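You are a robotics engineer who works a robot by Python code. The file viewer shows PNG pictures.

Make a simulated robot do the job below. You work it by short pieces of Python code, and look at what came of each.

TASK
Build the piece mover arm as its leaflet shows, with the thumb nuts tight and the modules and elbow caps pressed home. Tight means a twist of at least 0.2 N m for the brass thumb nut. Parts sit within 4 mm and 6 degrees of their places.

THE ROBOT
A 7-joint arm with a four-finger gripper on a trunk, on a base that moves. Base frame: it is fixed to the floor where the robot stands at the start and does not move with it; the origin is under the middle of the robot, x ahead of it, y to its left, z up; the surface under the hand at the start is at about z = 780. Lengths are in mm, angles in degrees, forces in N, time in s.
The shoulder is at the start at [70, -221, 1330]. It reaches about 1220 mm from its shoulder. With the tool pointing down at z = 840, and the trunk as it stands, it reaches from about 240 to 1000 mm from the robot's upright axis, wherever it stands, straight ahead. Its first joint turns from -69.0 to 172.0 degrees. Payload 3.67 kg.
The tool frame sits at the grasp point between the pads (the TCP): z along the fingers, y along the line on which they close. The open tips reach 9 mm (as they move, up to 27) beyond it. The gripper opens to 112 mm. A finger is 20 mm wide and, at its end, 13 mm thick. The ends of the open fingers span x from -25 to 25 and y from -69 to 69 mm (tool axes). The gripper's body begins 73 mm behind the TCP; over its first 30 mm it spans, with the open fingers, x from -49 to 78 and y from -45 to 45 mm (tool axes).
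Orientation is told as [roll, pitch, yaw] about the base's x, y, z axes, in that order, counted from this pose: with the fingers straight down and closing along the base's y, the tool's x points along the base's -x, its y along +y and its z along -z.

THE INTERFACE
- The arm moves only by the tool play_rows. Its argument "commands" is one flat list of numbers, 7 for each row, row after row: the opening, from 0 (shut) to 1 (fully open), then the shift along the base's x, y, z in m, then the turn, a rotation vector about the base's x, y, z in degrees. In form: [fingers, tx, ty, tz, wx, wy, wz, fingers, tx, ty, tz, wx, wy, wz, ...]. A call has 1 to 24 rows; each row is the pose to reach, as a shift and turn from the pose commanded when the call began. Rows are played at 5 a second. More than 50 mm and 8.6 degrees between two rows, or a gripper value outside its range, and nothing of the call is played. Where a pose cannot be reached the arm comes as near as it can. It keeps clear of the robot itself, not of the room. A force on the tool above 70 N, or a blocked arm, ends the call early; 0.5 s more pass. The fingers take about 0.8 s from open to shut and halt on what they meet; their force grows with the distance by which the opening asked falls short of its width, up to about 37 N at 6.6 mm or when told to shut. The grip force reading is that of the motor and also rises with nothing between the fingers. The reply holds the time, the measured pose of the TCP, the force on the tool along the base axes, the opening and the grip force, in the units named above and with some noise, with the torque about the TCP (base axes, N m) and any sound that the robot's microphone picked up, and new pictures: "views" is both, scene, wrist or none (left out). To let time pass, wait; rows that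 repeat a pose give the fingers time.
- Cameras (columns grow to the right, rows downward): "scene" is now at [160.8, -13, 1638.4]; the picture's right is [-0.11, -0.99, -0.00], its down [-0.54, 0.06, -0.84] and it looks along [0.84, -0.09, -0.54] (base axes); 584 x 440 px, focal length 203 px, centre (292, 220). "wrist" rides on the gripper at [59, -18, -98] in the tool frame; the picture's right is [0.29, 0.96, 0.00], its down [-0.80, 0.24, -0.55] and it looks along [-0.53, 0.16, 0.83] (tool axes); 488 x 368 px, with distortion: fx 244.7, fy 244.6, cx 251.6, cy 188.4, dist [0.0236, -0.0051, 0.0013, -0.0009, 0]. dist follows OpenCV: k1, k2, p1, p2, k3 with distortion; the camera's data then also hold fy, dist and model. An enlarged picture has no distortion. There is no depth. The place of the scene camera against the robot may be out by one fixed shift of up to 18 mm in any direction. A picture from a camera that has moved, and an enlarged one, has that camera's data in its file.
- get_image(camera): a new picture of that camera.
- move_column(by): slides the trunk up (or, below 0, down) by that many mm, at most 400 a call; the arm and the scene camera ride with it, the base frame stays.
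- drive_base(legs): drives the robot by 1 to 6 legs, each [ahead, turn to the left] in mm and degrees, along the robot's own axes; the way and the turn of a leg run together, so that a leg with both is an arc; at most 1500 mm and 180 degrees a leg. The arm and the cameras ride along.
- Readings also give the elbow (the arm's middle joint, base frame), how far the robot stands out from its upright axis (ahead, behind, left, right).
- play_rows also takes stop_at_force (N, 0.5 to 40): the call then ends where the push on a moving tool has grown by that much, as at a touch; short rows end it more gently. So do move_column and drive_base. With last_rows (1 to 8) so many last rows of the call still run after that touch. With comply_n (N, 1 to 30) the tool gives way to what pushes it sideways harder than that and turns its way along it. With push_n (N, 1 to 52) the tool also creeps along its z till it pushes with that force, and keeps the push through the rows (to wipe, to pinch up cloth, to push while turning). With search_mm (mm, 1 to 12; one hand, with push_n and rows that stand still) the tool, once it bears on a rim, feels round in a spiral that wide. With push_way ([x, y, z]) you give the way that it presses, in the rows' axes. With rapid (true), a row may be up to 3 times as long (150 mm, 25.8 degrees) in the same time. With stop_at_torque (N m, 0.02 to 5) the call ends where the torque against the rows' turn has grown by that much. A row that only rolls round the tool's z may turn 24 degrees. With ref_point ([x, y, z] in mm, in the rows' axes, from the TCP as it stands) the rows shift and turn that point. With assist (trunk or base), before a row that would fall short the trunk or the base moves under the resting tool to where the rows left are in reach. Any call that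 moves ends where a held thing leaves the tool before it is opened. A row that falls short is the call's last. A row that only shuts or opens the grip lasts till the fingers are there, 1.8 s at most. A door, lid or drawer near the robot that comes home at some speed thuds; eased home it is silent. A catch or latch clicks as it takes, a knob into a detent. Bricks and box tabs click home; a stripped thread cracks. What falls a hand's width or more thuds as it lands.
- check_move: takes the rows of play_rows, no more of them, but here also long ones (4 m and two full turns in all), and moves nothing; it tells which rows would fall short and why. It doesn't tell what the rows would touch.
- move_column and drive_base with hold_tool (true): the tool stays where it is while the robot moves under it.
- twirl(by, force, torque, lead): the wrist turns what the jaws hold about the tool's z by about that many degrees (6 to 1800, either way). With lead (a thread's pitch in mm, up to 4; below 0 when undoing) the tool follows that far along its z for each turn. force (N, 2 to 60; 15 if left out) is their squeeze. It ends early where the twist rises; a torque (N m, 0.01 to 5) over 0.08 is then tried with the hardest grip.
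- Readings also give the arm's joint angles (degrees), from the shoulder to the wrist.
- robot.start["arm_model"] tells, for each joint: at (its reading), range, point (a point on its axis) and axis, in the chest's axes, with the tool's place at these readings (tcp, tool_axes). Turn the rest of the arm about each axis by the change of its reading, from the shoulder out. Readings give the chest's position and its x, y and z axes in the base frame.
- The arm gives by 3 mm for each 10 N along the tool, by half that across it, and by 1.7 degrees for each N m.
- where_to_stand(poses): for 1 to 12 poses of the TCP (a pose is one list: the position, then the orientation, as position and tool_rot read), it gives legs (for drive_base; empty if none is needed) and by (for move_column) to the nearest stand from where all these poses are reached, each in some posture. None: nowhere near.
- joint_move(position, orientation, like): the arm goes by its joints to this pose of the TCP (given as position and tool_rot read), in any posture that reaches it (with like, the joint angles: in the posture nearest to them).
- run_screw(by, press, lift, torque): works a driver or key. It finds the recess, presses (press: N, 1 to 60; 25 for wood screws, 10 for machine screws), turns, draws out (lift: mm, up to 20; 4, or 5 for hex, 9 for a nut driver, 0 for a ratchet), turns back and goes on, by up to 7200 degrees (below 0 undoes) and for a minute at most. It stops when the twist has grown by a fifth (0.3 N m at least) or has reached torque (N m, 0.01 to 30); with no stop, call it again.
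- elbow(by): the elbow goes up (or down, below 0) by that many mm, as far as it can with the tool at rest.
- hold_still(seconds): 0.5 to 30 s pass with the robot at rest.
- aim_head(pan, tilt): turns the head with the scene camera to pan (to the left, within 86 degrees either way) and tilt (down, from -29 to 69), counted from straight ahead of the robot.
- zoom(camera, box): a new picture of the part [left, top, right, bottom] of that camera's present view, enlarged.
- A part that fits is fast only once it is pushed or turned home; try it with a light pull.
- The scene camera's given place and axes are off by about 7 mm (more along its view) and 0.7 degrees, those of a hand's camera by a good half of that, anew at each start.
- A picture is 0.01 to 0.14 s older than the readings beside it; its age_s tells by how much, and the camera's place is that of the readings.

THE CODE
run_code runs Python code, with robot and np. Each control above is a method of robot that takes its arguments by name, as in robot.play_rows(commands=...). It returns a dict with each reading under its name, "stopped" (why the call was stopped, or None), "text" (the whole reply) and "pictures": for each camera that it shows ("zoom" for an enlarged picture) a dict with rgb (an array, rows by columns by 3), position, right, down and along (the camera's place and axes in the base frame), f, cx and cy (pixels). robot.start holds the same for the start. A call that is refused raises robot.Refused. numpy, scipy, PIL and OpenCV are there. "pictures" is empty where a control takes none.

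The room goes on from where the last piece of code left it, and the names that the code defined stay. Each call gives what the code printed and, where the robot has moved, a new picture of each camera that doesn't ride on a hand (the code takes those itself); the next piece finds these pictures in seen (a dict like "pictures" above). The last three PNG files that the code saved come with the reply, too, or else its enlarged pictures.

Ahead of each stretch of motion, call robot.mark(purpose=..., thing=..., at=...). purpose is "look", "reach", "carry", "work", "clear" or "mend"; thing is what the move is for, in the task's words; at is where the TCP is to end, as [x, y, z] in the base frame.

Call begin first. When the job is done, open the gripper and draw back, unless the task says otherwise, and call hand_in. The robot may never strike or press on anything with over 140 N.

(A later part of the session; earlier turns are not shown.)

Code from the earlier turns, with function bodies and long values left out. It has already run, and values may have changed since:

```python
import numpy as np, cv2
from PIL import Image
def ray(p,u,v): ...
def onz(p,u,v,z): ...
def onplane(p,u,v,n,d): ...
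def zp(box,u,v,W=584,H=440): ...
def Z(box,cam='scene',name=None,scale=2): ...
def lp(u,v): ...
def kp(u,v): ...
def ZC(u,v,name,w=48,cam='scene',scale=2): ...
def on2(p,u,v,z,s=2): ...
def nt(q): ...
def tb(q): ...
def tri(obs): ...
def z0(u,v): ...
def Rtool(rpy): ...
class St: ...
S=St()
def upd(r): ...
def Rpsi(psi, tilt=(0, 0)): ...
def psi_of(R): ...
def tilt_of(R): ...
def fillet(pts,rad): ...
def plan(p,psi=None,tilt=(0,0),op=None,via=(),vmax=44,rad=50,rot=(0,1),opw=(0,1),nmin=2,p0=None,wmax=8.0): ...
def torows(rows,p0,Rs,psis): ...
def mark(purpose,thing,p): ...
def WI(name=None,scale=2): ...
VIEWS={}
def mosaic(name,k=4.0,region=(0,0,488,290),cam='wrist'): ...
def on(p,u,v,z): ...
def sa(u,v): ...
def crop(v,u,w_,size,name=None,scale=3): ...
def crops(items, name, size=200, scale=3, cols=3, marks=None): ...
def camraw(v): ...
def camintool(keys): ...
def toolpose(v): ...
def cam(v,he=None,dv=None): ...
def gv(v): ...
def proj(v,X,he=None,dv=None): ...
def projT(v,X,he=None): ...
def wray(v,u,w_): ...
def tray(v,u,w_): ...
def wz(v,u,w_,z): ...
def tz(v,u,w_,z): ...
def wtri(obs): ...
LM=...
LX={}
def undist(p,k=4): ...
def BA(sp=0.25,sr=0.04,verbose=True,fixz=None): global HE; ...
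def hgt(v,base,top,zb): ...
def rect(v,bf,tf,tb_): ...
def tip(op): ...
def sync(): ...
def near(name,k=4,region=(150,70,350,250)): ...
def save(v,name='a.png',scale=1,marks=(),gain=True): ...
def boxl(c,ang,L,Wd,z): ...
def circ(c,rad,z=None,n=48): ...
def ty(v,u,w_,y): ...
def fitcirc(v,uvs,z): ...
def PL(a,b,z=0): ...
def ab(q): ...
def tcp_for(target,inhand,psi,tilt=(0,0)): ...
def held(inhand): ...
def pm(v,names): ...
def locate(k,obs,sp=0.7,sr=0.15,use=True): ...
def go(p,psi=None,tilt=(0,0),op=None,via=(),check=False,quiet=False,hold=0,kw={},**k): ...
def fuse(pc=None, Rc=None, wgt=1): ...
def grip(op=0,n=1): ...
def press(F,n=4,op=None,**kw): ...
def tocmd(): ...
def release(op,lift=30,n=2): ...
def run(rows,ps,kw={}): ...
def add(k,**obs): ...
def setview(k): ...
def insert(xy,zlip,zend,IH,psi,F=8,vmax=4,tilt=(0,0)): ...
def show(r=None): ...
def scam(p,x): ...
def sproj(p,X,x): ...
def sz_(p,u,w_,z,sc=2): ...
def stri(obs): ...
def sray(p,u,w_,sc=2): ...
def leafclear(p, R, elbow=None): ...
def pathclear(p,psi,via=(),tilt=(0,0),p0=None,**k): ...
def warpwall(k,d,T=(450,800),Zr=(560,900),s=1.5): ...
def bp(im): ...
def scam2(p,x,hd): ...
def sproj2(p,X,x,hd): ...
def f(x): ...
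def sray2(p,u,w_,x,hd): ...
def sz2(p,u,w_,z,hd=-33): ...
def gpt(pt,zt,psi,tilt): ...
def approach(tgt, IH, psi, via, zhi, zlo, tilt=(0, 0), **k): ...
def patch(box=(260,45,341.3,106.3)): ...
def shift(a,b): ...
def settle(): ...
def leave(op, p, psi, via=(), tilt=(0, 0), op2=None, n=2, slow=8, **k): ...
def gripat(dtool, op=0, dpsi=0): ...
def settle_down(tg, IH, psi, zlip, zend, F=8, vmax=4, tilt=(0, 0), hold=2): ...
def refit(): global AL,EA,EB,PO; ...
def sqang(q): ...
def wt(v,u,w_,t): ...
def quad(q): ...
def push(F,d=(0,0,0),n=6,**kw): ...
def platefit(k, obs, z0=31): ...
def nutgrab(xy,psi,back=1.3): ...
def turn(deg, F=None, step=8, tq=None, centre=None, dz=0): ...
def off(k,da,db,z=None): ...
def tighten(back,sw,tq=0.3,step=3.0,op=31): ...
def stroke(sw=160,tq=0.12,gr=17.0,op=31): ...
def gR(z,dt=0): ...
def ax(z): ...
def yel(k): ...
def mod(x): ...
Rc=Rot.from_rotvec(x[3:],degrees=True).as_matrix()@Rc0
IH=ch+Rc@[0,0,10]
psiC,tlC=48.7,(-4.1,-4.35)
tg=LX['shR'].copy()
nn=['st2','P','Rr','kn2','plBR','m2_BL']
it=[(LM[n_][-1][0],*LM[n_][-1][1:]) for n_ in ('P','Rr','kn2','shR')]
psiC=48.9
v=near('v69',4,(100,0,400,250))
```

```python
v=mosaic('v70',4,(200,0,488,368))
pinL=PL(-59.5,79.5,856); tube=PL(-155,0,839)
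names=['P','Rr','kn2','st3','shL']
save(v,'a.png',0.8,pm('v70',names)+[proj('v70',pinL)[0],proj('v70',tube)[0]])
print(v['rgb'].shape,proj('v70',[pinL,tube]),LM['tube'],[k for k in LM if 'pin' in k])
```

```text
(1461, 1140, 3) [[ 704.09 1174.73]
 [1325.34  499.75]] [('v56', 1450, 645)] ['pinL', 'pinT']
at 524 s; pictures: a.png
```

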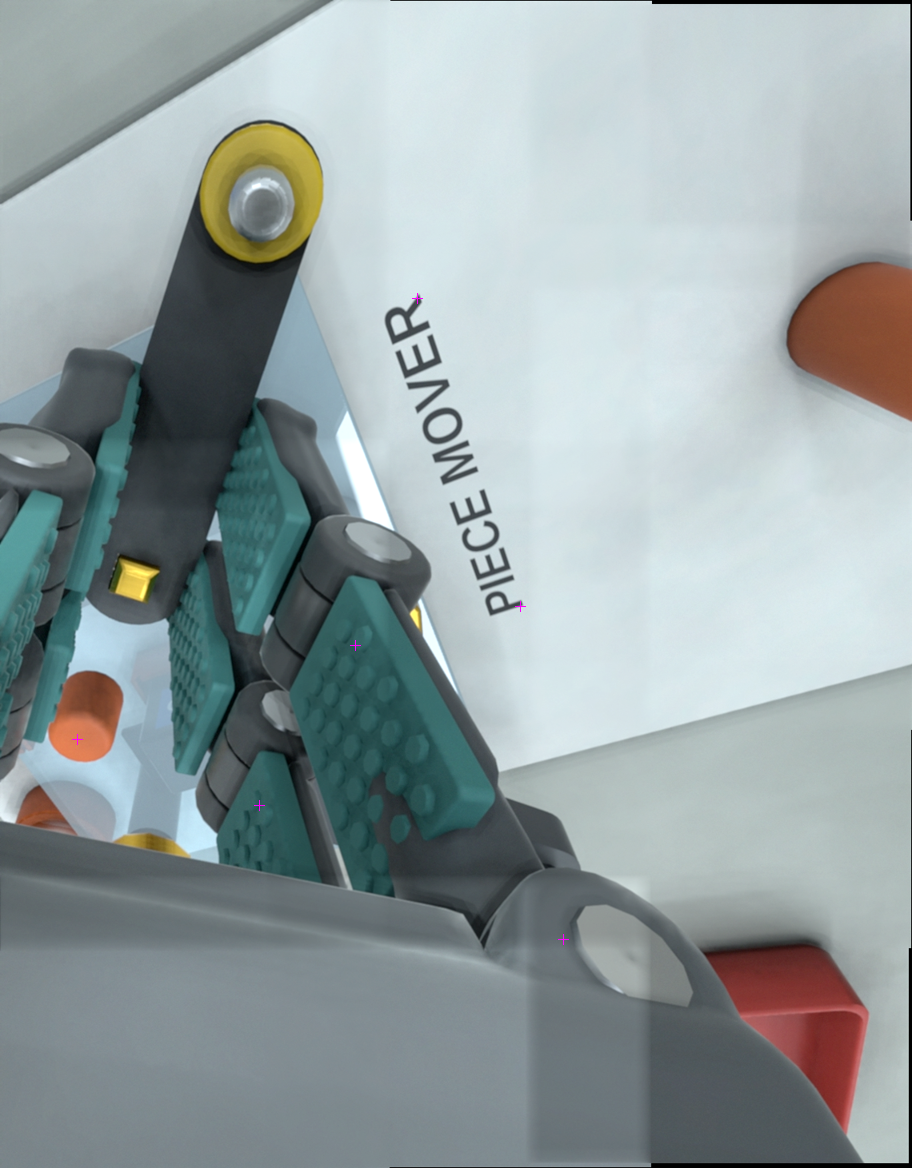

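```python
def vis(p,psi,pts,tilt=(0,0)):
    R=Rpsi(psi,tilt); T=(np.array(pts)-p)@R; v=dict(f=244.7,cx=251.6,cy=188.4)
    return np.c_[T.round(0),projT(v,T).round(0)]
nn=['P','Rr','st1','st3','shL','kn2','capM']
for p,ps in [((1050,735,897),85),((1055,750,897),100),((1045,700,897),75)]:
    print(p,ps); print(dict(zip(['pin','tube']+nn,vis(np.array(p,float),ps,[pinL,tube]+[LX[k] for k in nn]).tolist())))
Image.fromarray(S.img['rgb']).resize((976,736)).save('a.png')
```

```text
(1050, 735, 897) 85
{'pin': [43.0, 46.0, 41.0, 343.0, 105.0], 'tube': [136.0, 128.0, 58.0, 569.0, -35.0], 'P': [82.0, 59.0, 111.0, 356.0, 35.0], 'Rr': [167.0, 47.0, 110.0, 415.0, -143.0], 'st1': [54.0, -51.0, 56.0, 190.0, 29.0], 'st3': [119.0, 19.0, 56.0, 360.0, -81.0], 'shL': [84.0, -11.0, 53.0, 276.0, -13.0], 'kn2': [110.0, -45.0, 55.0, 223.0, -114.0], 'capM': [-43.0, 15.0, 108.0, 252.0, 163.0]}
(1055, 750, 897) 100
{'pin': [44.0, 63.0, 41.0, 369.0, 113.0], 'tube': [112.0, 167.0, 58.0, 579.0, 43.0], 'P': [78.0, 86.0, 111.0, 384.0, 53.0], 'Rr': [163.0, 96.0, 110.0, 480.0, -96.0], 'st1': [79.0, -27.0, 56.0, 241.0, -11.0], 'st3': [124.0, 56.0, 56.0, 436.0, -63.0], 'shL': [98.0, 19.0, 53.0, 342.0, -25.0], 'kn2': [132.0, -7.0, 55.0, 323.0, -151.0], 'capM': [-32.0, 11.0, 108.0, 251.0, 151.0]}
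(1045, 700, 897) 75
{'pin': [15.0, 42.0, 41.0, 317.0, 145.0], 'tube': [121.0, 107.0, 58.0, 511.0, -14.0], 'P': [56.0, 48.0, 111.0, 327.0, 67.0], 'Rr': [137.0, 22.0, 110.0, 348.0, -89.0], 'st1': [9.0, -55.0, 56.0, 173.0, 105.0], 'st3': [85.0, 2.0, 56.0, 298.0, -6.0], 'shL': [46.0, -21.0, 53.0, 237.0, 61.0], 'kn2': [66.0, -59.0, 55.0, 177.0, -3.0], 'capM': [-75.0, 26.0, 108.0, 254.0, 191.0]}
at 524 s; pictures: a.png
```

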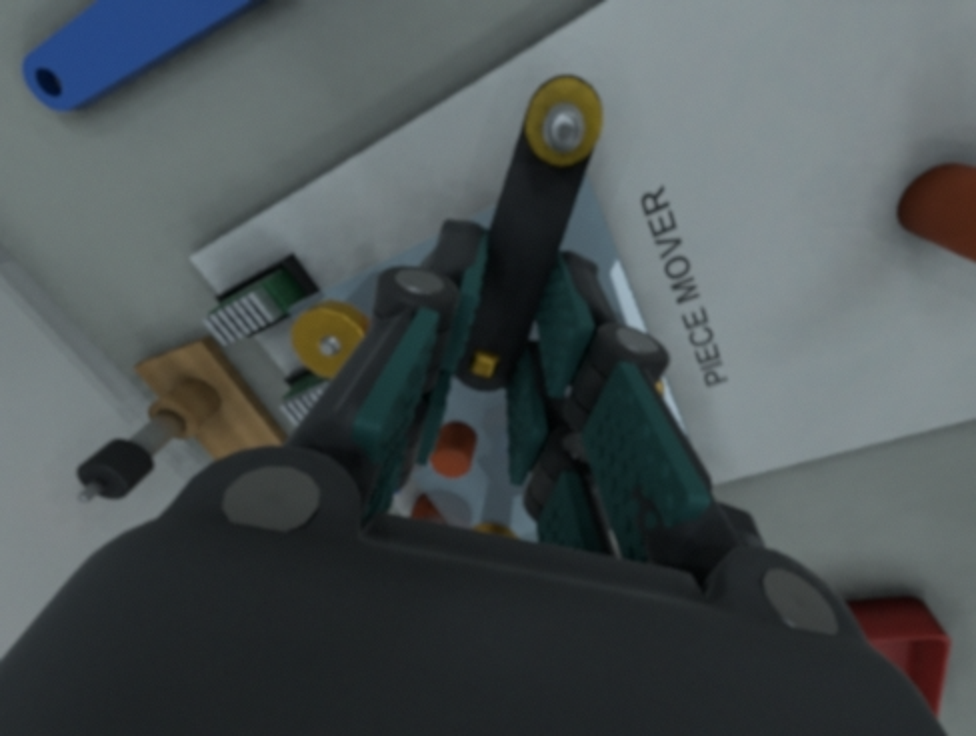

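```python
v=mosaic('v71',4,(0,0,200,290))
mark('clear','collared crank',[1052,715,897])
S.p=S.pm.copy()
p=np.array([1052,715,897.])
leave(29,p,80,via=[S.p+S.R@[0,0,-34]],rad=18,rot=(0.25,1),slow=0)
settle()
v=mosaic('v72',4,(130,0,420,200))
nn=['P','st1','shL','capM']
save(v,'a.png',1,pm('v72',nn)+[proj('v72',pinL)[0]])
save(VIEWS['v71'],'b.png',1)
```

```text
t 526.5 p [1050.37  716.38  897.26] psi 80.00 tilt [-0.22  0.34] open 28.5 grip 0.1 F [-0.67 -0.05  0.4 ] T [0.01 0.01 0.01] stop 
   j [106, 26, 41, 97, -77, -48, -23] elbow [ 826.  432. 1436.] 
   meas-cmd [-1.63  1.38  0.26]
at 527 s; pictures: scene, a.png, b.png
```

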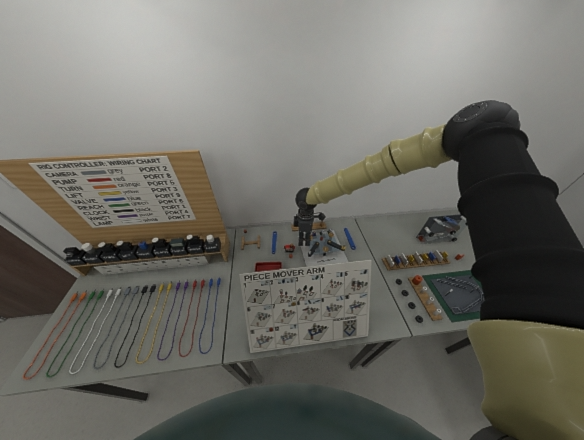

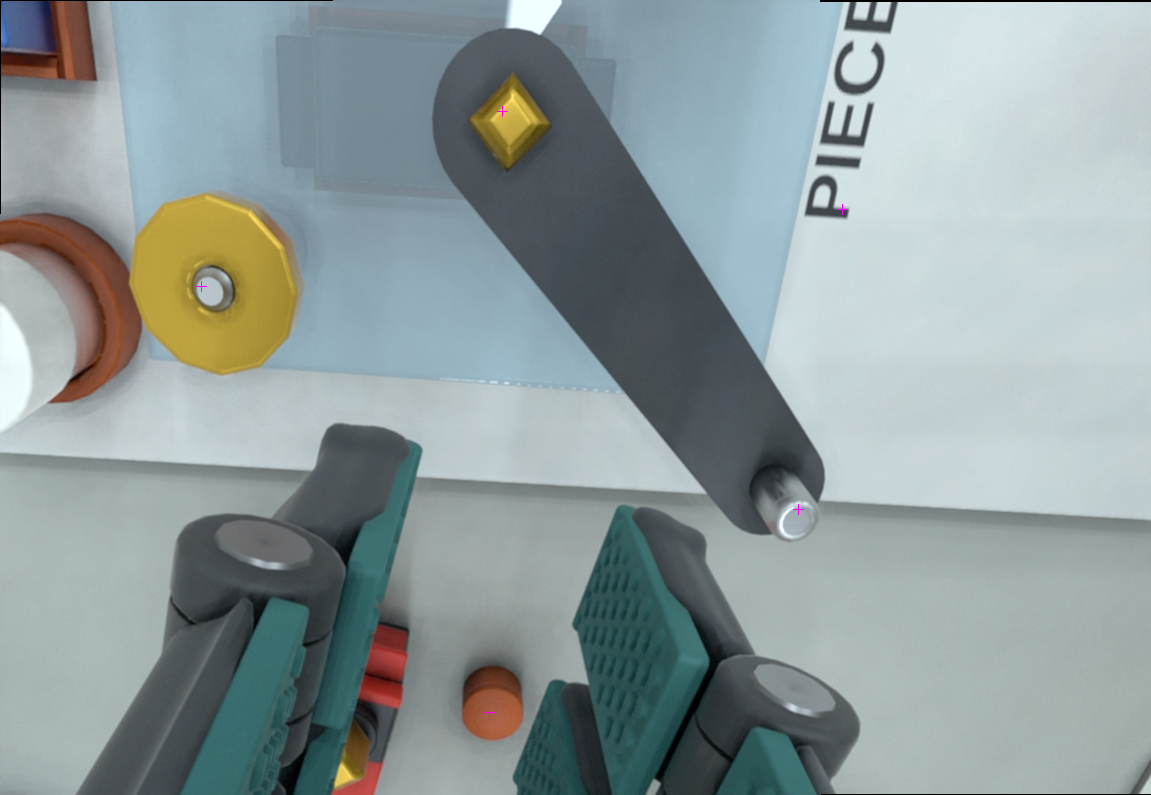

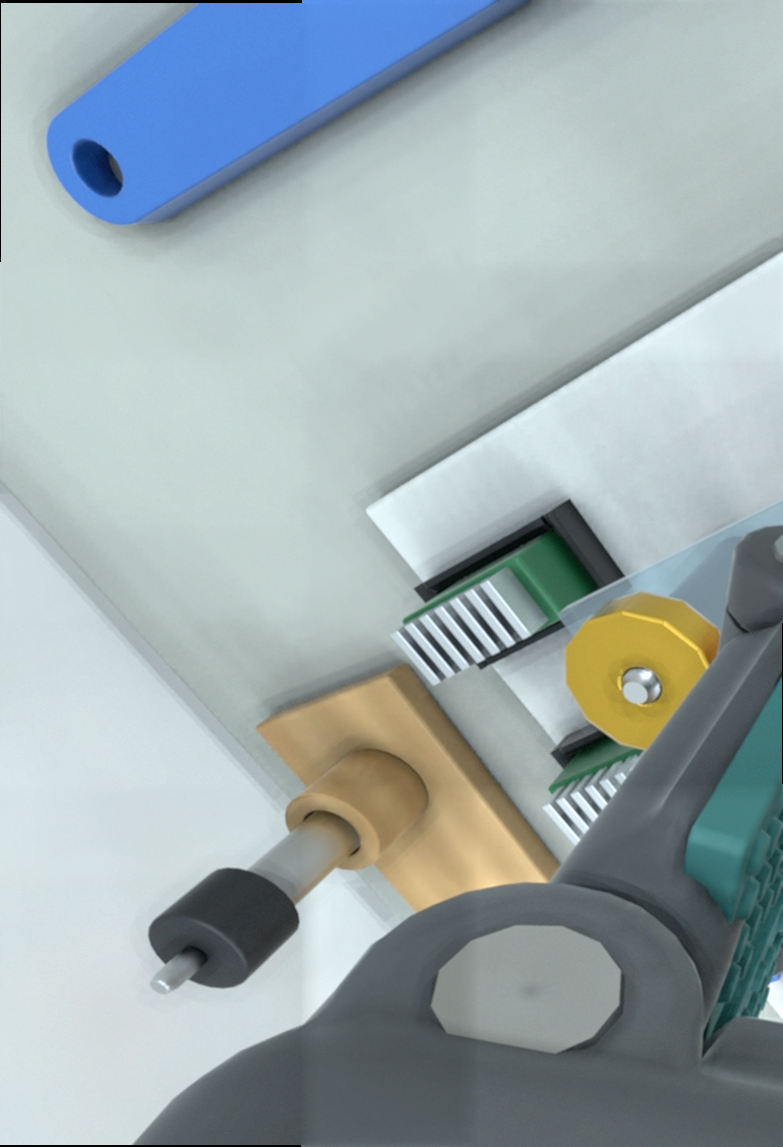

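```python
crops([('v72',790,505),('v72',210,290),('v72',510,120),('v72',840,210),('v72',492,705),('v71',165,980)],'a.png',size=120,scale=4,cols=3)
crops([('v71',367,512),('v71',636,690),('v71',415,588),('v71',100,168),('v71',325,835),('v71',200,935)],'b.png',size=120,scale=4,cols=3)
```

```text
at 527 s; pictures: a.png, b.png
```

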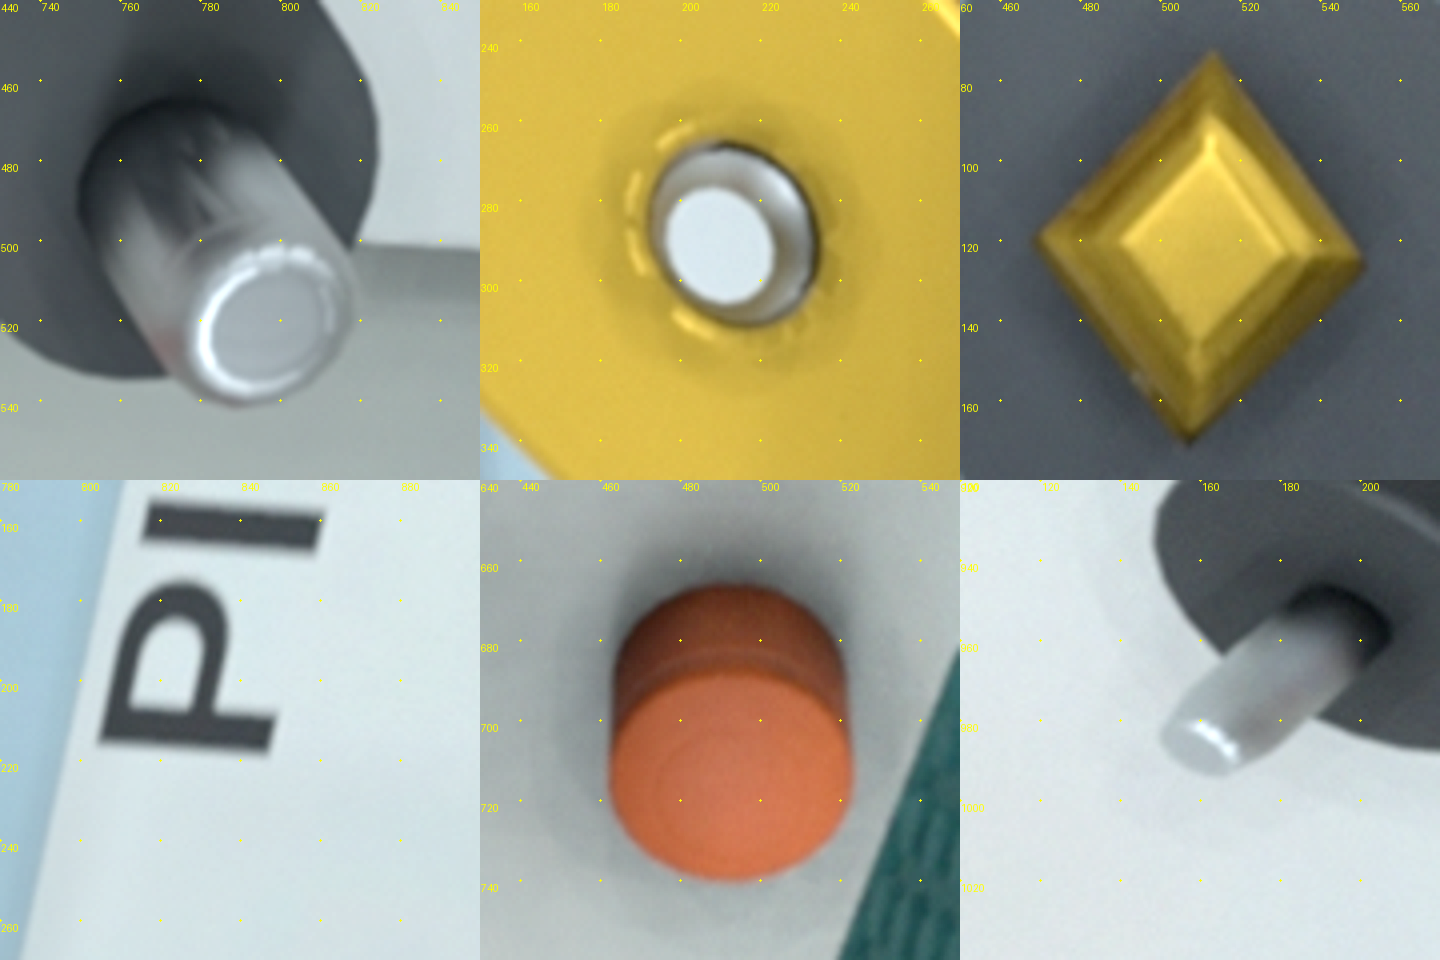

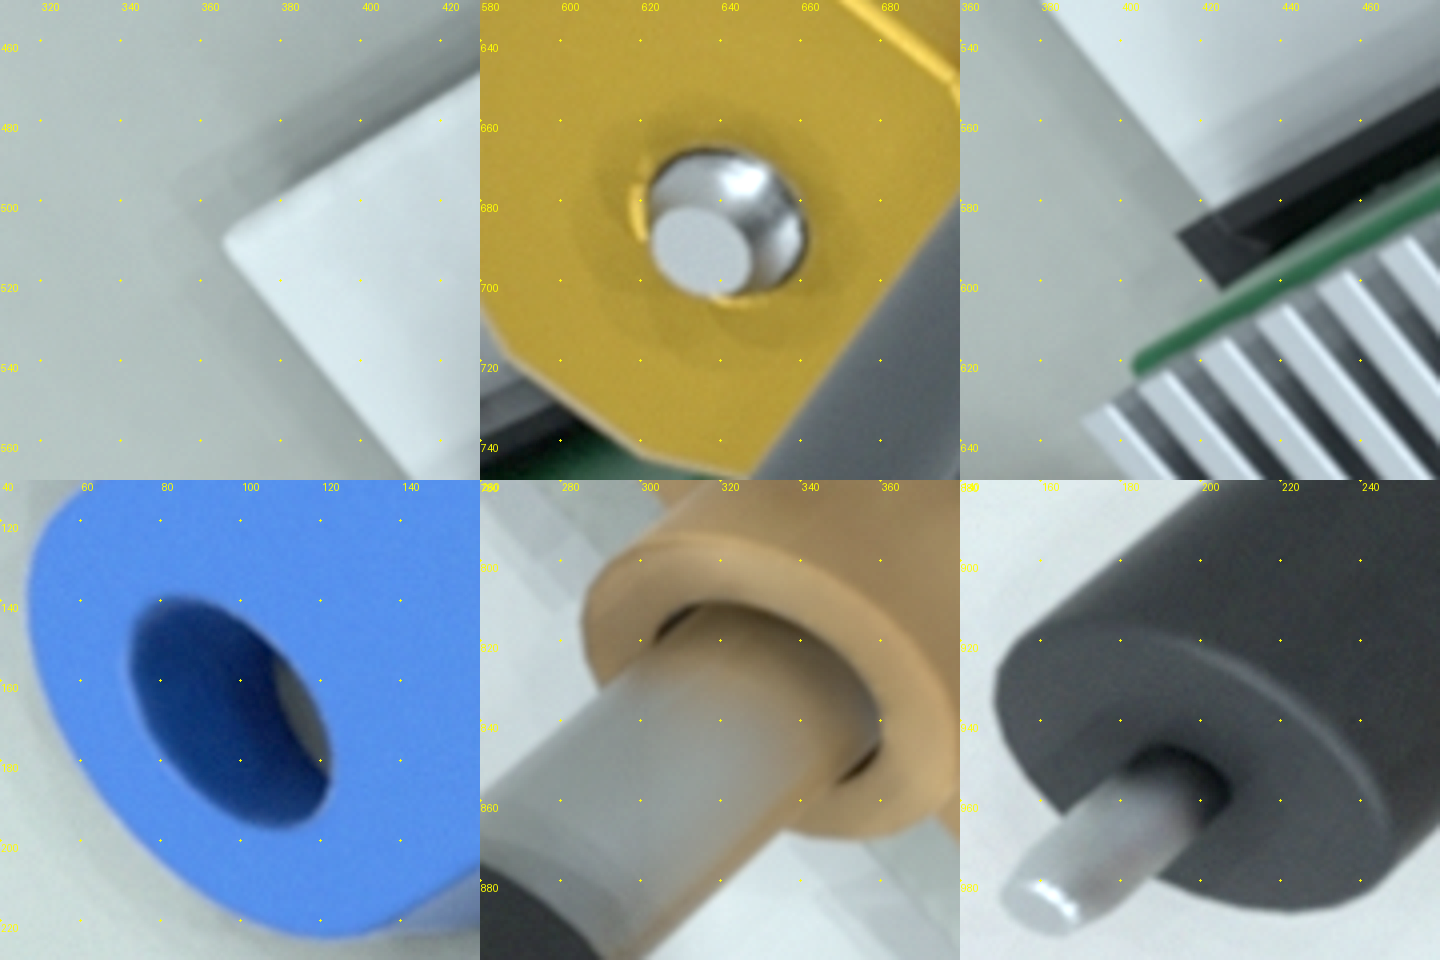

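```python
add('v72',st1=(209.8,291.2),shL=(511,120.7),P=(847,218.5),capM=(492.7,714.3))
add('v71',plBR=(365.5,510),st2=(635.2,692.8),m2_BL=(414,588.7),lk2s=(97.3,168))
add('v68',st2=(292.7,656.3),P=(1029.5,711.5),Rr=(900,349.5),kn2=(519,864),plBR=(28.5,502),m2_BL=(76,574.5))
BA(0.8,0.12,verbose=False); refit(); setview('v72')
for k in ('shL','shR','capM','lk2s','lk2b','lk1s','lk1b'): print(k,LX[k],ab(LX[k]))
for z in (853,854,855,856,857): print(z,wz('v72',796.7,520.7,z),ab(wz('v72',796.7,520.7,z)),np.linalg.norm(wz('v72',796.7,520.7,z)[:2]-LX['shL'][:2]))
for z in (838,839,840,841):
    print(z,fitcirc('v72',[(749.5,488),(753,477),(762,467.5),(775,464),(787,467),(794,473),(751,498)],z), sqang([wz('v72',*u,z) for u in [(513.5,69),(552.5,125),(507,172),(467,119)]]))
print(fitcirc('v72',[(462,712),(470,695),(493,688),(515,695),(523.3,713),(515,732),(493,740.5),(470,732)],LX['capM'][2]))
```

```text
HE [  6.07   0.38 -10.08   0.13   0.     0.03] sd [0.29 0.2  0.48 0.06 0.07 0.06] fing [24.39  5.37  0.04] {'v2': (56.2, 26.1), 'v1': (79.6, 21.3), 'v0': (112.1, 9.0)} rms 0.51
v2 [-0.66 -0.23 -0.26  0.01  0.05 -0.09] {'P': [-3.2, -0.7]}
v48 [-0.12  0.47  0.24  0.09  0.05  0.  ] {'P': [0.5, 5.2], 'kn2': [-4.0, 1.0]}
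[1064.86  620.47] 3.4662956455405944 0.24 {'st1': array([34.18, 54.88]), 'st2': array([ 33.78, -54.81]), 'st3': array([-43.91,   0.21])} 787.0503930013003 800.5578468751537
shL [1052.89  650.02  844.59] [-10.15  30.22]
shR [1056.78  590.01  843.3 ] [ -9.91 -29.91]
capM [1038.8   779.23  788.58] [-16.41 160.04]
lk2s [1173.7   458.62  784.85] [  98.86 -168.14]
lk2b [1048.74  460.36  784.03] [ -25.76 -158.84]
lk1s [1075.16  859.9   785.11] [ 24.77 238.37]
lk1b [1200.05  842.64  783.98] [148.38 213.59]
853 [1000.14  698.32  853.  ] [-59.89  81.62] 71.52738853743206
854 [1000.51  698.    854.  ] [-59.54  81.27] 71.03086584589016
855 [1000.89  697.67  855.  ] [-59.18  80.93] 70.53434548700176
856 [1001.26  697.34  856.  ] [-58.83  80.58] 70.03782751037754
857 [1001.64  697.02  857.  ] [-58.48  80.23] 69.54131196704512
838 (array([1000.48,  697.72]), np.float64(3.999928899525192), np.float64(0.07868394664668621)) (np.float64(48.33324871339997), array([8.7, 8.7, 8.8, 8.8]), array([1052.8 ,  650.26]))
839 (array([1000.82,  697.43]), np.float64(3.9759893706365066), np.float64(0.07821302406392672)) (np.float64(48.33324871339986), array([8.7, 8.6, 8.7, 8.8]), array([1052.83,  650.25]))
840 (array([1001.16,  697.14]), np.float64(3.9520498417926695), np.float64(0.07774210147555527)) (np.float64(48.33324871340057), array([8.6, 8.6, 8.7, 8.7]), array([1052.85,  650.24]))
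841 (array([1001.5 ,  696.84]), np.float64(3.9281103127574077), np.float64(0.07727117902736946)) (np.float64(48.3332487133999), array([8.6, 8.5, 8.6, 8.7]), array([1052.88,  650.24]))
(array([1038.96,  778.99]), np.float64(8.003419698277256), np.float64(0.17594783264247127))
at 527 s; pictures: none, as the robot has not moved
```

```python
LX['pL']=np.array([1001.05,697.4,855.5])
u=LX['lk1b'][:2]-LX['lk1s'][:2]; u/=np.linalg.norm(u); psi1=np.degrees(np.arctan2(u[1],u[0]))+180; g=LX['lk1s'][:2]+38*u
print(psi1,g)
mark('reach','blue link',[*g,808])
via=[[1108,846,895]]
go([*g,825],psi1,via=via,op=33,rad=35,rot=(0,0.8),check=True)
approach([*g,0],[0,0,0],psi1,via,825,816,op=33,rad=35,rot=(0,0.8))
settle(); show()
v=near('v73',4,(130,0,400,260))
save(v,'a.png',1,pm('v73',['lk1s','lk1b']))
```

```text
172.12861237463292 [1112.81  854.7 ]
14 every row is in reach
t 530.8 p [1112.84  856.47  816.08] psi 172.25 tilt [ 0.06 -0.06] open 32.3 grip 0.1 F [0.29 0.29 0.6 ] T [ 0.02  0.01 -0.03] stop 
   j [93, 14, 51, 79, -78, -54, -114] elbow [ 875.  542. 1316.] 
   meas-cmd [0.03 1.77 0.08]
t 531.3 p [1112.85  855.88  816.17] psi 172.21 tilt [ 0.04 -0.04] open 32.3 grip 0.0 F [-0.09 -0.05  1.1 ] T [0.02 0.02 0.01] stop 
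   j [93, 14, 51, 79, -78, -54, -114] elbow [ 875.  542. 1316.] {'mean force': [-0.02, -0.26, 0.28]}
at 531 s; pictures: scene, a.png
```

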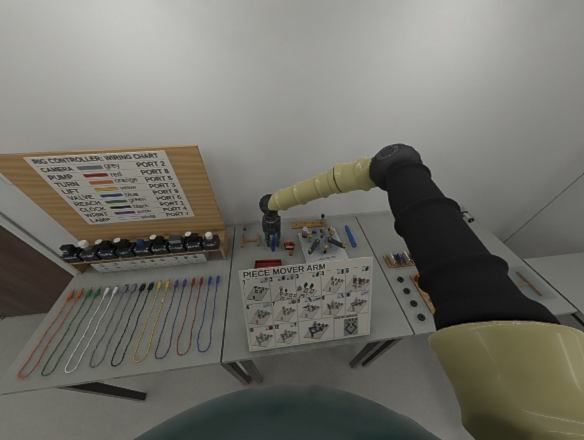

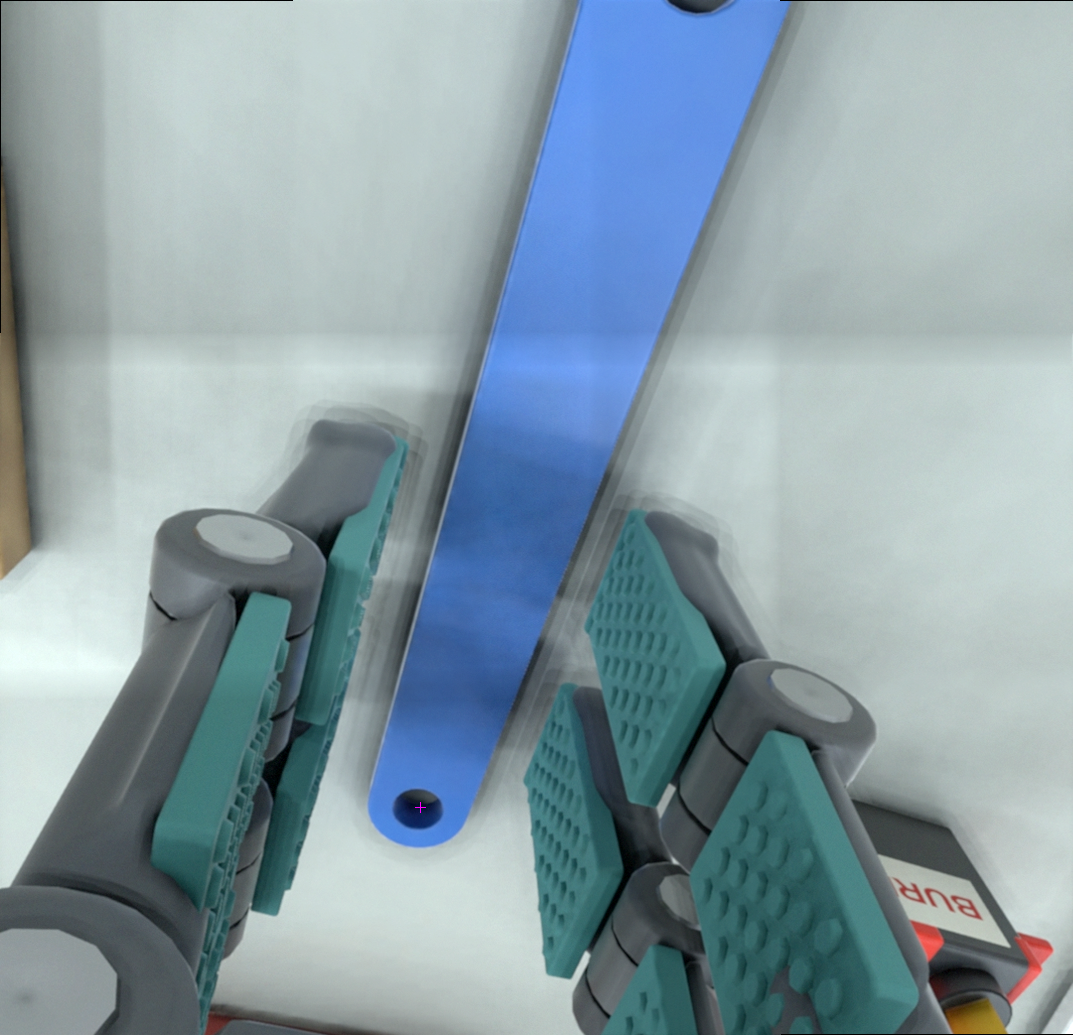

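```python
def blue(k):
    a=VIEWS[k]['rgb'].astype(float); return (a[...,2]-a[...,0])-0.25*a[...,2]
def edges(k,ys,x0=300,x1=900):
    b=cv2.GaussianBlur(blue(k).astype(np.float32),(0,0),1.0); g=VIEWS[k]['rgb'].astype(float); out=[]
    for y in ys:
        m=(b[y,x0:x1]>20)&(g[y,x0:x1,2]>g[y,x0:x1,1]*1.15); i=np.where(m)[0]
        out.append(((i[0]+x0,y+.5),(i[-1]+x0+1,y+.5)))
    return np.array(out,float)
E=edges('v73',range(40,780,60))
for z in (784,785):
    Lp=np.array([wz('v73',*e,z) for e in E[:,0]]); Rp=np.array([wz('v73',*e,z) for e in E[:,1]])
    a=np.polyfit(Lp[:,0],Lp[:,1],1); b=np.polyfit(Rp[:,0],Rp[:,1],1); c=(a+b)/2
    print(z,np.degrees(np.arctan([a[0],b[0],c[0]])),[round(abs(np.polyval(a-b,n))*0.99,1) for n in (1075,1130,1200)],np.polyval(c,[1075.2,1129,1200]),wz('v73',417.5,809,z))
print(toolpose(VIEWS['v73'])[0],S.p)
crops([('v73',417,809),('v73',700,60)],'a.png',size=120,scale=5,cols=2)
```

```text
784 [-6.62 -9.19 -7.9 ] [np.float64(17.6), np.float64(20.1), np.float64(23.3)] [860.07 852.6  842.74] [1073.86  860.41  784.  ]
785 [-6.62 -9.19 -7.9 ] [np.float64(17.4), np.float64(19.9), np.float64(23.1)] [860.2  852.73 842.88] [1074.62  860.43  785.  ]
[1113.11  856.26  816.53] [1112.85  855.88  816.17]
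at 531 s; pictures: a.png
```

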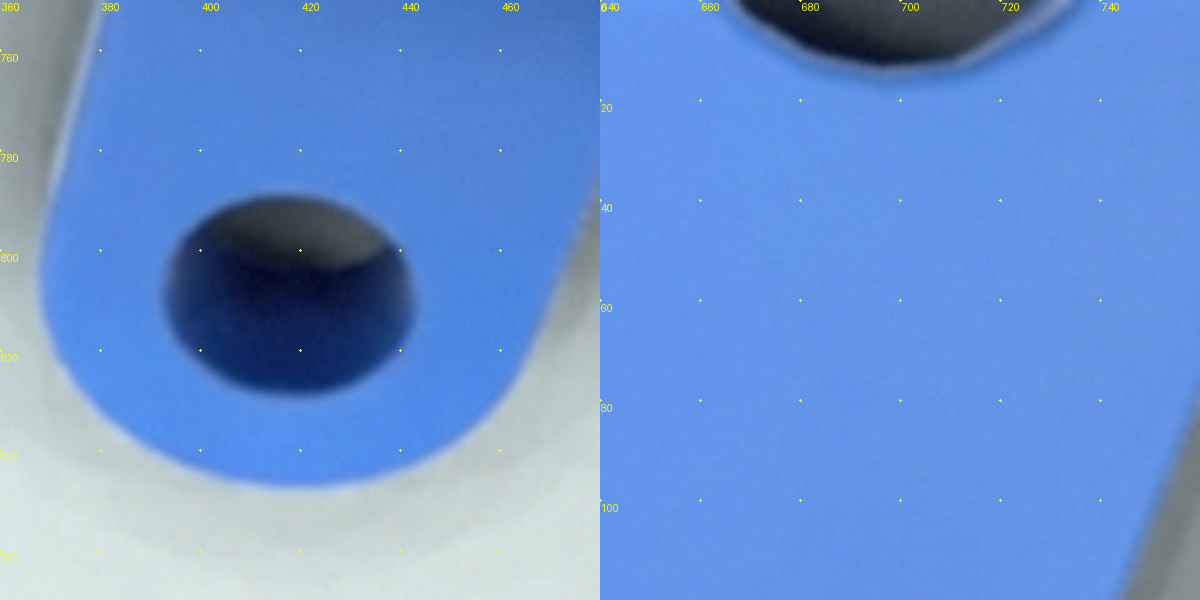

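```python
print(fitcirc('v73',[(392.5,809),(399,794.5),(416,788.3),(434,794),(443,810),(436,823.5),(419,829.5),(401,824)],785))
for z in (777,778,779): print(z,wz('v73',421,804,z),wz('v73',419,829.5,785))
setview('v73')
def flatgrab(xy,psi,back=0.9,tilt=(0,0),zmid=811.5):
    ps=psi_of(S.R); ps+=360*round((S.psi-ps)/360); p0=S.p.copy(); a=np.r_[xy,zmid]
    n=max(1,int(np.ceil(np.linalg.norm(a-p0)/5)))
    rows=[(S.cop,p0+(a-p0)*(i+1)/n,psi,tilt) for i in range(n)]+[(S.cop,np.r_[xy,z],psi,tilt) for z in np.arange(zmid-2,802.9,-2.0)]
    r=run(rows,ps,dict(stop_at_force=3)); S.ztouch=S.pm[2]
    if not r['stopped'] or abs(S.pm[2]-806.9)>2.2: print('NOT GRIPPED'); return r
    F=nt(r['contact_force'])[2]
    q=S.p+[0,0,back+max(F,0)*0.3]
    r=upd(robot.play_rows(commands=torows([(S.cop,q,psi,tilt),(0,q,psi,tilt)],S.p,Rpsi(psi,tilt),psi))); S.cop=0; fuse(); show(); return r
g=np.array([1128.4,852.8]); mark('reach','blue link',[*g,808])
flatgrab(g,172.1)
v=near('v74',4,(130,0,400,260)); save(v,'a.png',1)
```

```text
(array([1074.57,  860.41]), np.float64(4.5283374448760245), np.float64(0.05501665253028776))
777 [1069.86  859.7   777.  ] [1070.07  859.62  785.  ]
778 [1070.6   859.73  778.  ] [1070.07  859.62  785.  ]
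779 [1071.35  859.77  779.  ] [1070.07  859.62  785.  ]
t 533.4 p [1129.27  851.77  807.52] psi 172.18 tilt [0.07 0.32] open 32.3 grip 0.0 F [-0.6  -0.36 -0.1 ] T [ 0.03 -0.03 -0.04] stop stopped in row 8: the force on the tool changed by as much as was asked; th
   j [92, 13, 52, 75, -76, -54, -117] elbow [ 877.  546. 1304.] 
   meas-cmd [ 0.87 -1.03  4.02]
t 534.3 p [1129.    851.34  807.58] psi 172.20 tilt [-0.02  0.33] open 20.8 grip 37.0 F [0.63 0.5  0.3 ] T [0.01 0.01 0.01] stop 
   j [92, 13, 51, 75, -76, -54, -117] elbow [ 877.  551. 1310.]
at 534 s; pictures: scene, a.png
```

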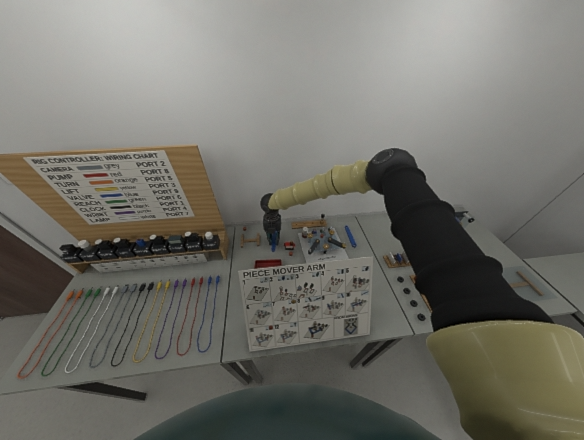

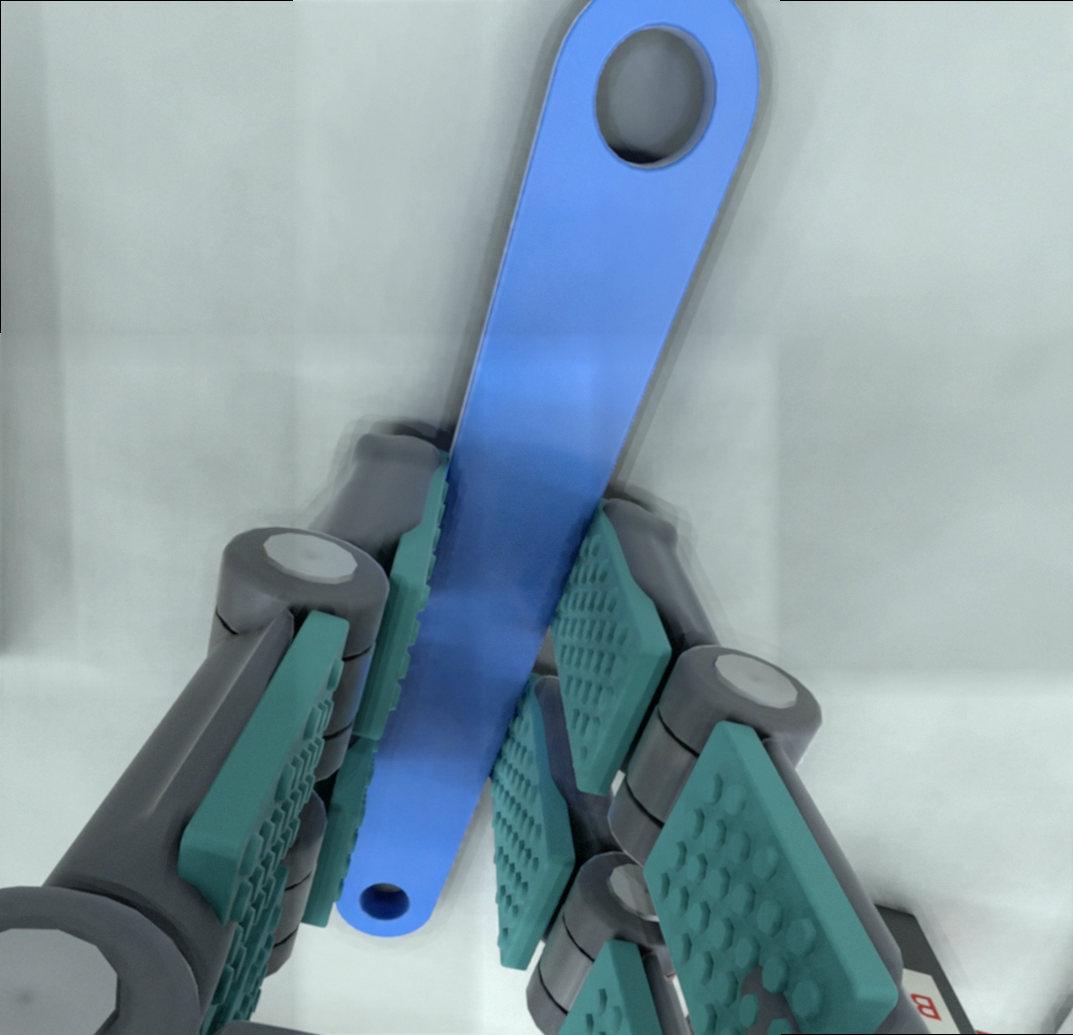

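```python
crops([('v74',385,900),('v74',655,100)],'a.png',size=200,scale=4,cols=2)
```

```text
at 534 s; pictures: a.png
```

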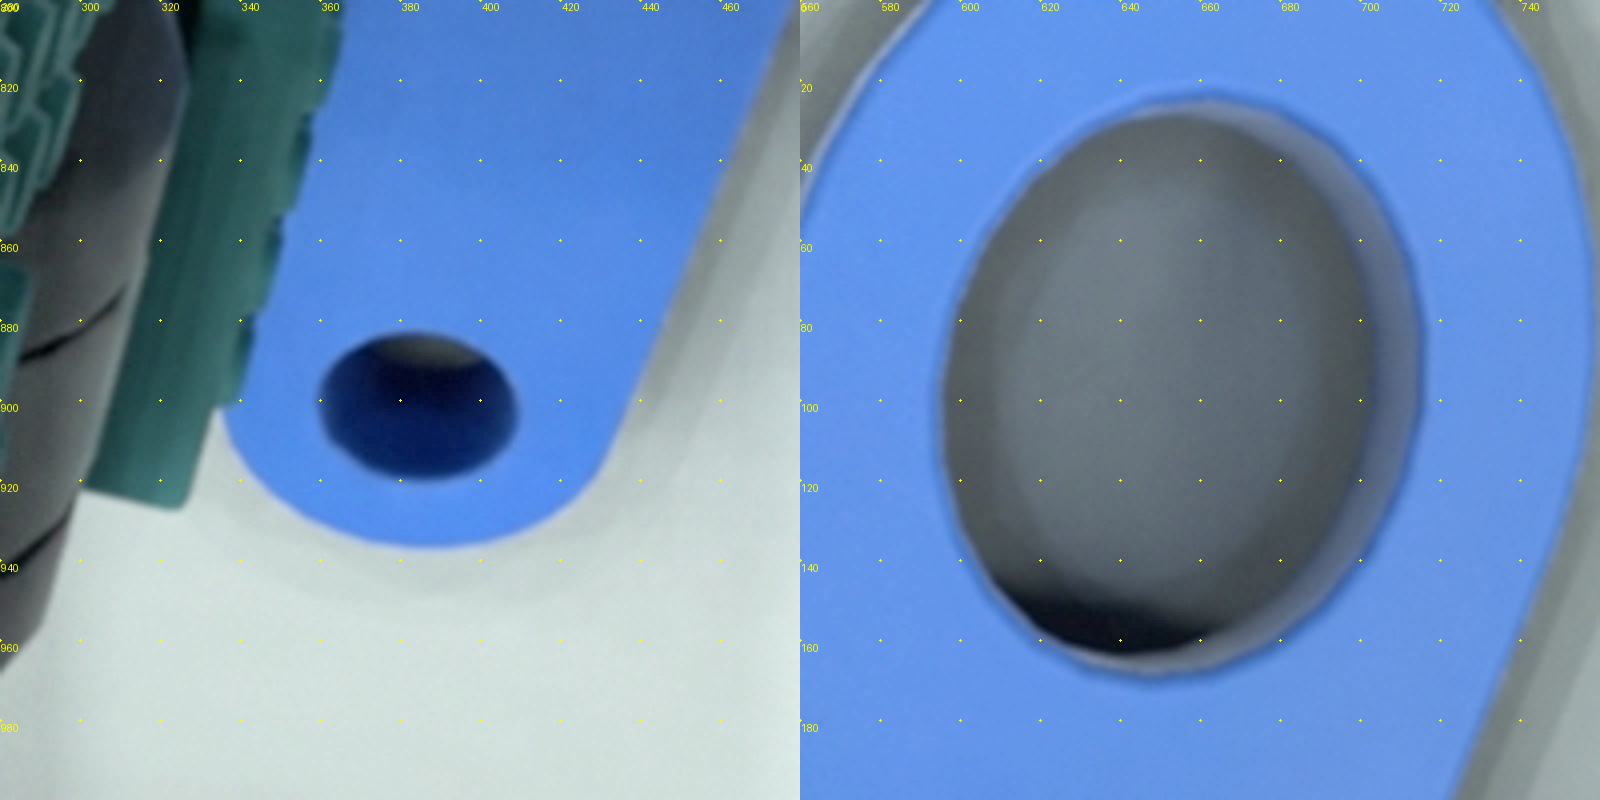

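```python
def fitT(k,uvs,z):
    P=np.array([tz(k,*u,z) for u in uvs])[:,:2]
    A=np.c_[2*P,np.ones(len(P))]; s=np.linalg.lstsq(A,(P**2).sum(1),rcond=None)[0]; r_=np.sqrt(s[2]+s[:2]@s[:2])
    return s[:2],round(r_,2),np.abs(np.linalg.norm(P-s[:2],axis=1)-r_).max().round(2)
sm=[(359.7,900),(366,888),(384,882.7),(402,889),(409.7,903),(403,915),(386,920.3),(367,914)]
bg=[(662,24),(690,34),(709,60),(715.5,90),(709,125),(690,152),(650,168.5),(620,159),(601,133),(595,100),(603,65),(625,37)]
bgb=[(655,28.3),(680,38),(698,65),(703.5,92),(697,125),(680,148),(640,163.7)]
for z in (21,22,23,24):
    a=fitT('v74',sm,z); b=fitT('v74',bg,z); print(z,a,b,np.linalg.norm(a[0]-b[0]).round(2))
for z in (28,29,30,31): print(z,fitT('v74',bgb,z),tz('v74',391,891.7,z),tz('v74',387,920.3,22.5))
print(toolpose(VIEWS['v74'])[0],tilt_of(toolpose(VIEWS['v74'])[1]))
```

```text
21 (array([-52.44,  -0.63]), np.float64(4.41), np.float64(0.03)) (array([70.73,  0.25]), np.float64(6.59), np.float64(0.1)) 123.17
22 (array([-53.35,  -0.5 ]), np.float64(4.45), np.float64(0.03)) (array([70.77,  0.39]), np.float64(6.64), np.float64(0.1)) 124.12
23 (array([-54.26,  -0.37]), np.float64(4.48), np.float64(0.03)) (array([70.81,  0.52]), np.float64(6.69), np.float64(0.1)) 125.08
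24 (array([-55.17,  -0.24]), np.float64(4.51), np.float64(0.03)) (array([70.86,  0.66]), np.float64(6.74), np.float64(0.1)) 126.03
28 (array([70.78,  0.3 ]), np.float64(6.5), np.float64(0.13)) [-56.06   0.82  28.  ] [-58.04   1.02  22.5 ]
29 (array([70.82,  0.43]), np.float64(6.55), np.float64(0.13)) [-56.96   0.95  29.  ] [-58.04   1.02  22.5 ]
30 (array([70.86,  0.56]), np.float64(6.6), np.float64(0.13)) [-57.85   1.09  30.  ] [-58.04   1.02  22.5 ]
31 (array([70.9 ,  0.69]), np.float64(6.64), np.float64(0.13)) [-58.74   1.22  31.  ] [-58.04   1.02  22.5 ]
[1128.44  851.55  806.86] [0.03 0.35]
at 534 s; pictures: none, as the robot has not moved
```

```python
IH=np.array([-54.26,-0.37,30.]); IB=np.array([70.81,0.52,30.])
def psi_for(a,b,IH,IB):
    d=np.array(b)[:2]-np.array(a)[:2]; e=(Rpsi(0)@(IB-IH))[:2]
    return (np.degrees(np.arctan2(d[1],d[0])-np.arctan2(e[1],e[0]))+180)%360-180
tube=PL(-155,0,839); tg=LX['pL']; ps=psi_for(tg,tube,IH,IB); print(ps)
via=[S.p+[0,0,75],[1020,725,905]]
pe=tcp_for([*tg[:2],869],IH,ps); print(pe,pathclear(pe,ps,via,rad=45,rot=(0.17,0.92)))
for o,q,p_,tl in plan(pe,ps,(0,0),None,via,rad=45,rot=(0.17,0.92))[0][::2]:
    R=Rpsi(p_,tl); print(q.round(),round(p_),(q+R@IH).round(),(q+R@IB).round())
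mark('carry','blue link',tcp_for([*tg[:2],839.5],IH,ps))
approach(tg,IH,ps,via,869,860,rad=45,rot=(0.17,0.92))
settle(); show()
v=near('v75',4,(100,0,420,260))
nn=['st1','st3','P','Rr','shL','pL','kn2','shR']
save(v,'a.png',1,pm('v75',nn)+[proj('v75',circ(tube,6.5))])
```

```text
43.917852306000725
[961.71 660.03 899.  ] 88.8
[1129.  851.  829.] 172 [1075.  859.  799.] [1199.  841.  798.]
[1120.  841.  875.] 163 [1068.  858.  846.] [1187.  819.  845.]
[1104.  822.  888.] 147 [1058.  851.  858.] [1163.  783.  857.]
[1085.  800.  892.] 132 [1049.  841.  862.] [1132.  747.  861.]
[1067.  779.  895.] 116 [1043.  828.  865.] [1098.  715.  865.]
[1048.  758.  899.] 101 [1038.  811.  869.] [1061.  688.  869.]
[1030.  736.  902.] 86 [1034.  790.  872.] [1024.  666.  872.]
[1011.  715.  903.] 70 [1030.  766.  873.] [986. 648. 873.]
[992. 694. 902.] 55 [1023.  738.  872.] [951. 636. 872.]
[970. 669. 900.] 44 [1010.  707.  870.] [919. 621. 870.]
t 539.8 p [961.87 659.84 890.07] psi 43.80 tilt [-0.11  0.16] open 20.8 grip 36.9 F [ 0.15 -0.26 -1.2 ] T [ 0.01 -0.01  0.  ] stop 
   j [116, 28, 28, 111, -79, -38, 19] elbow [ 792.  416. 1487.] 
   meas-cmd [ 0.16 -0.19  0.07]
t 540.3 p [961.82 659.94 890.13] psi 43.83 tilt [-0.08  0.11] open 20.8 grip 37.5 F [ 0.02 -0.22 -1.3 ] T [-0.01 -0.01  0.  ] stop 
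   j [116, 28, 28, 111, -79, -38, 19] elbow [ 792.  416. 1487.] {'mean force': [0.03, 0.33, -0.57]}
at 540 s; pictures: scene, a.png
```

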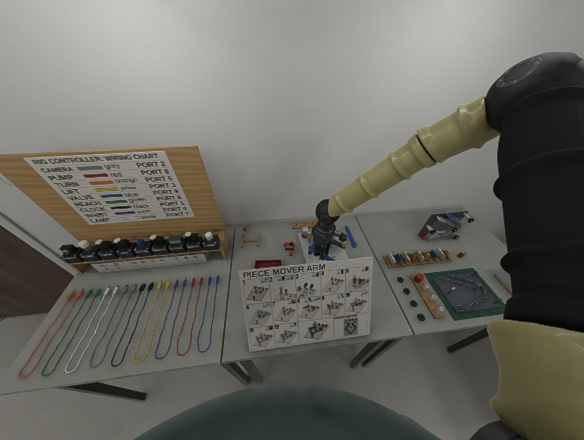

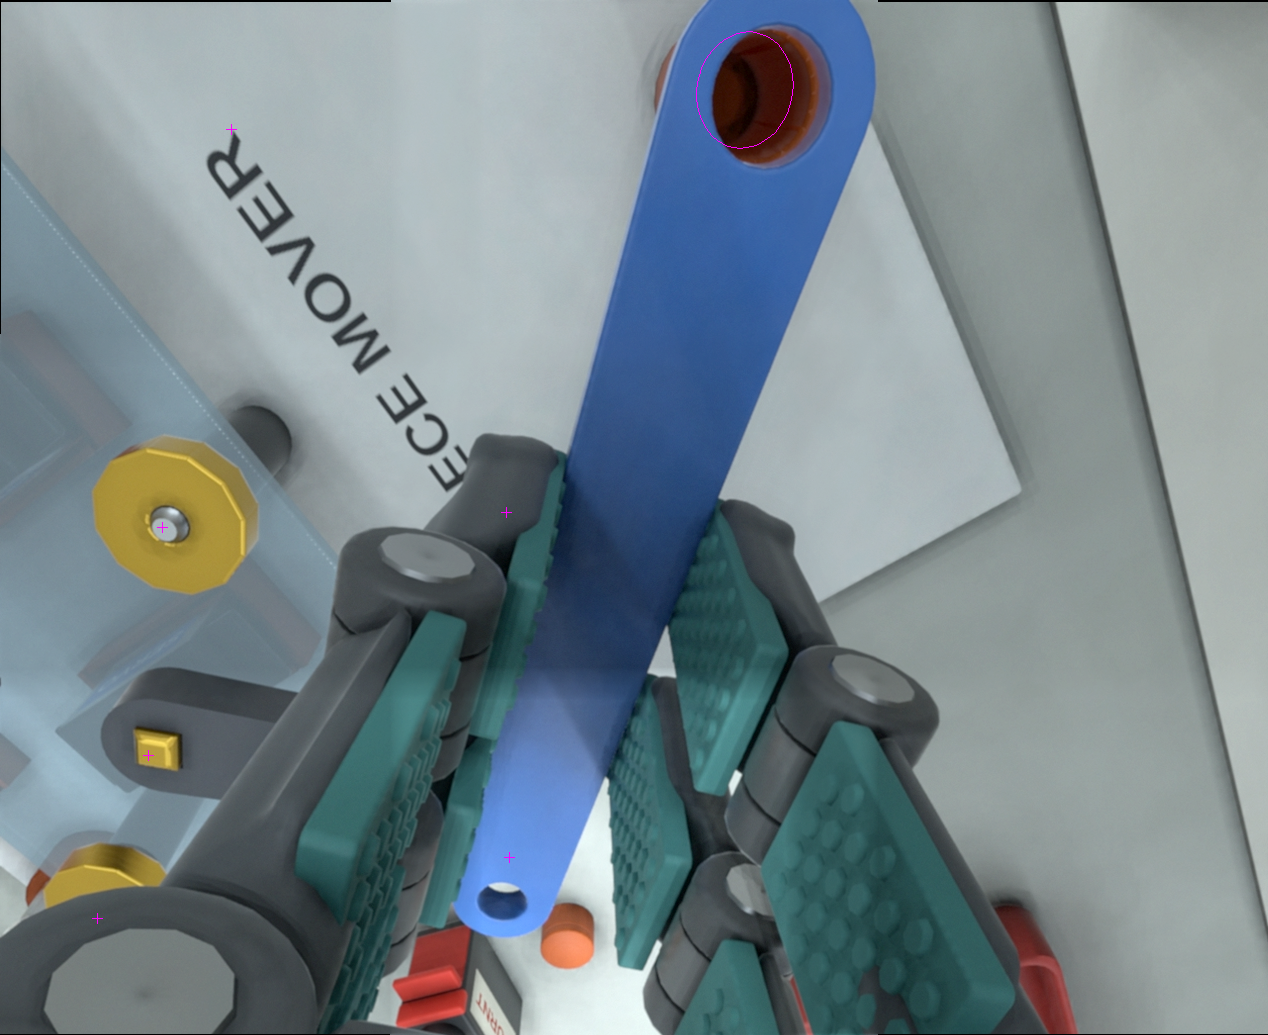

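```python
crops([('v75',760,100),('v75',502,900),('v75',166,525),('v75',156,750),('v75',235,135),('v75',567,940)],'a.png',size=160,scale=3,cols=3)
crops([('v75',750,100),('v56',1450,645)],'b.png',size=240,scale=3,cols=2)
print(VIEWS['v75']['cx']-VIEWS['v74']['cx'],VIEWS['v75']['cy']-VIEWS['v74']['cy'])
```

```text
117.22377097647535 0.0
at 540 s; pictures: a.png, b.png
```

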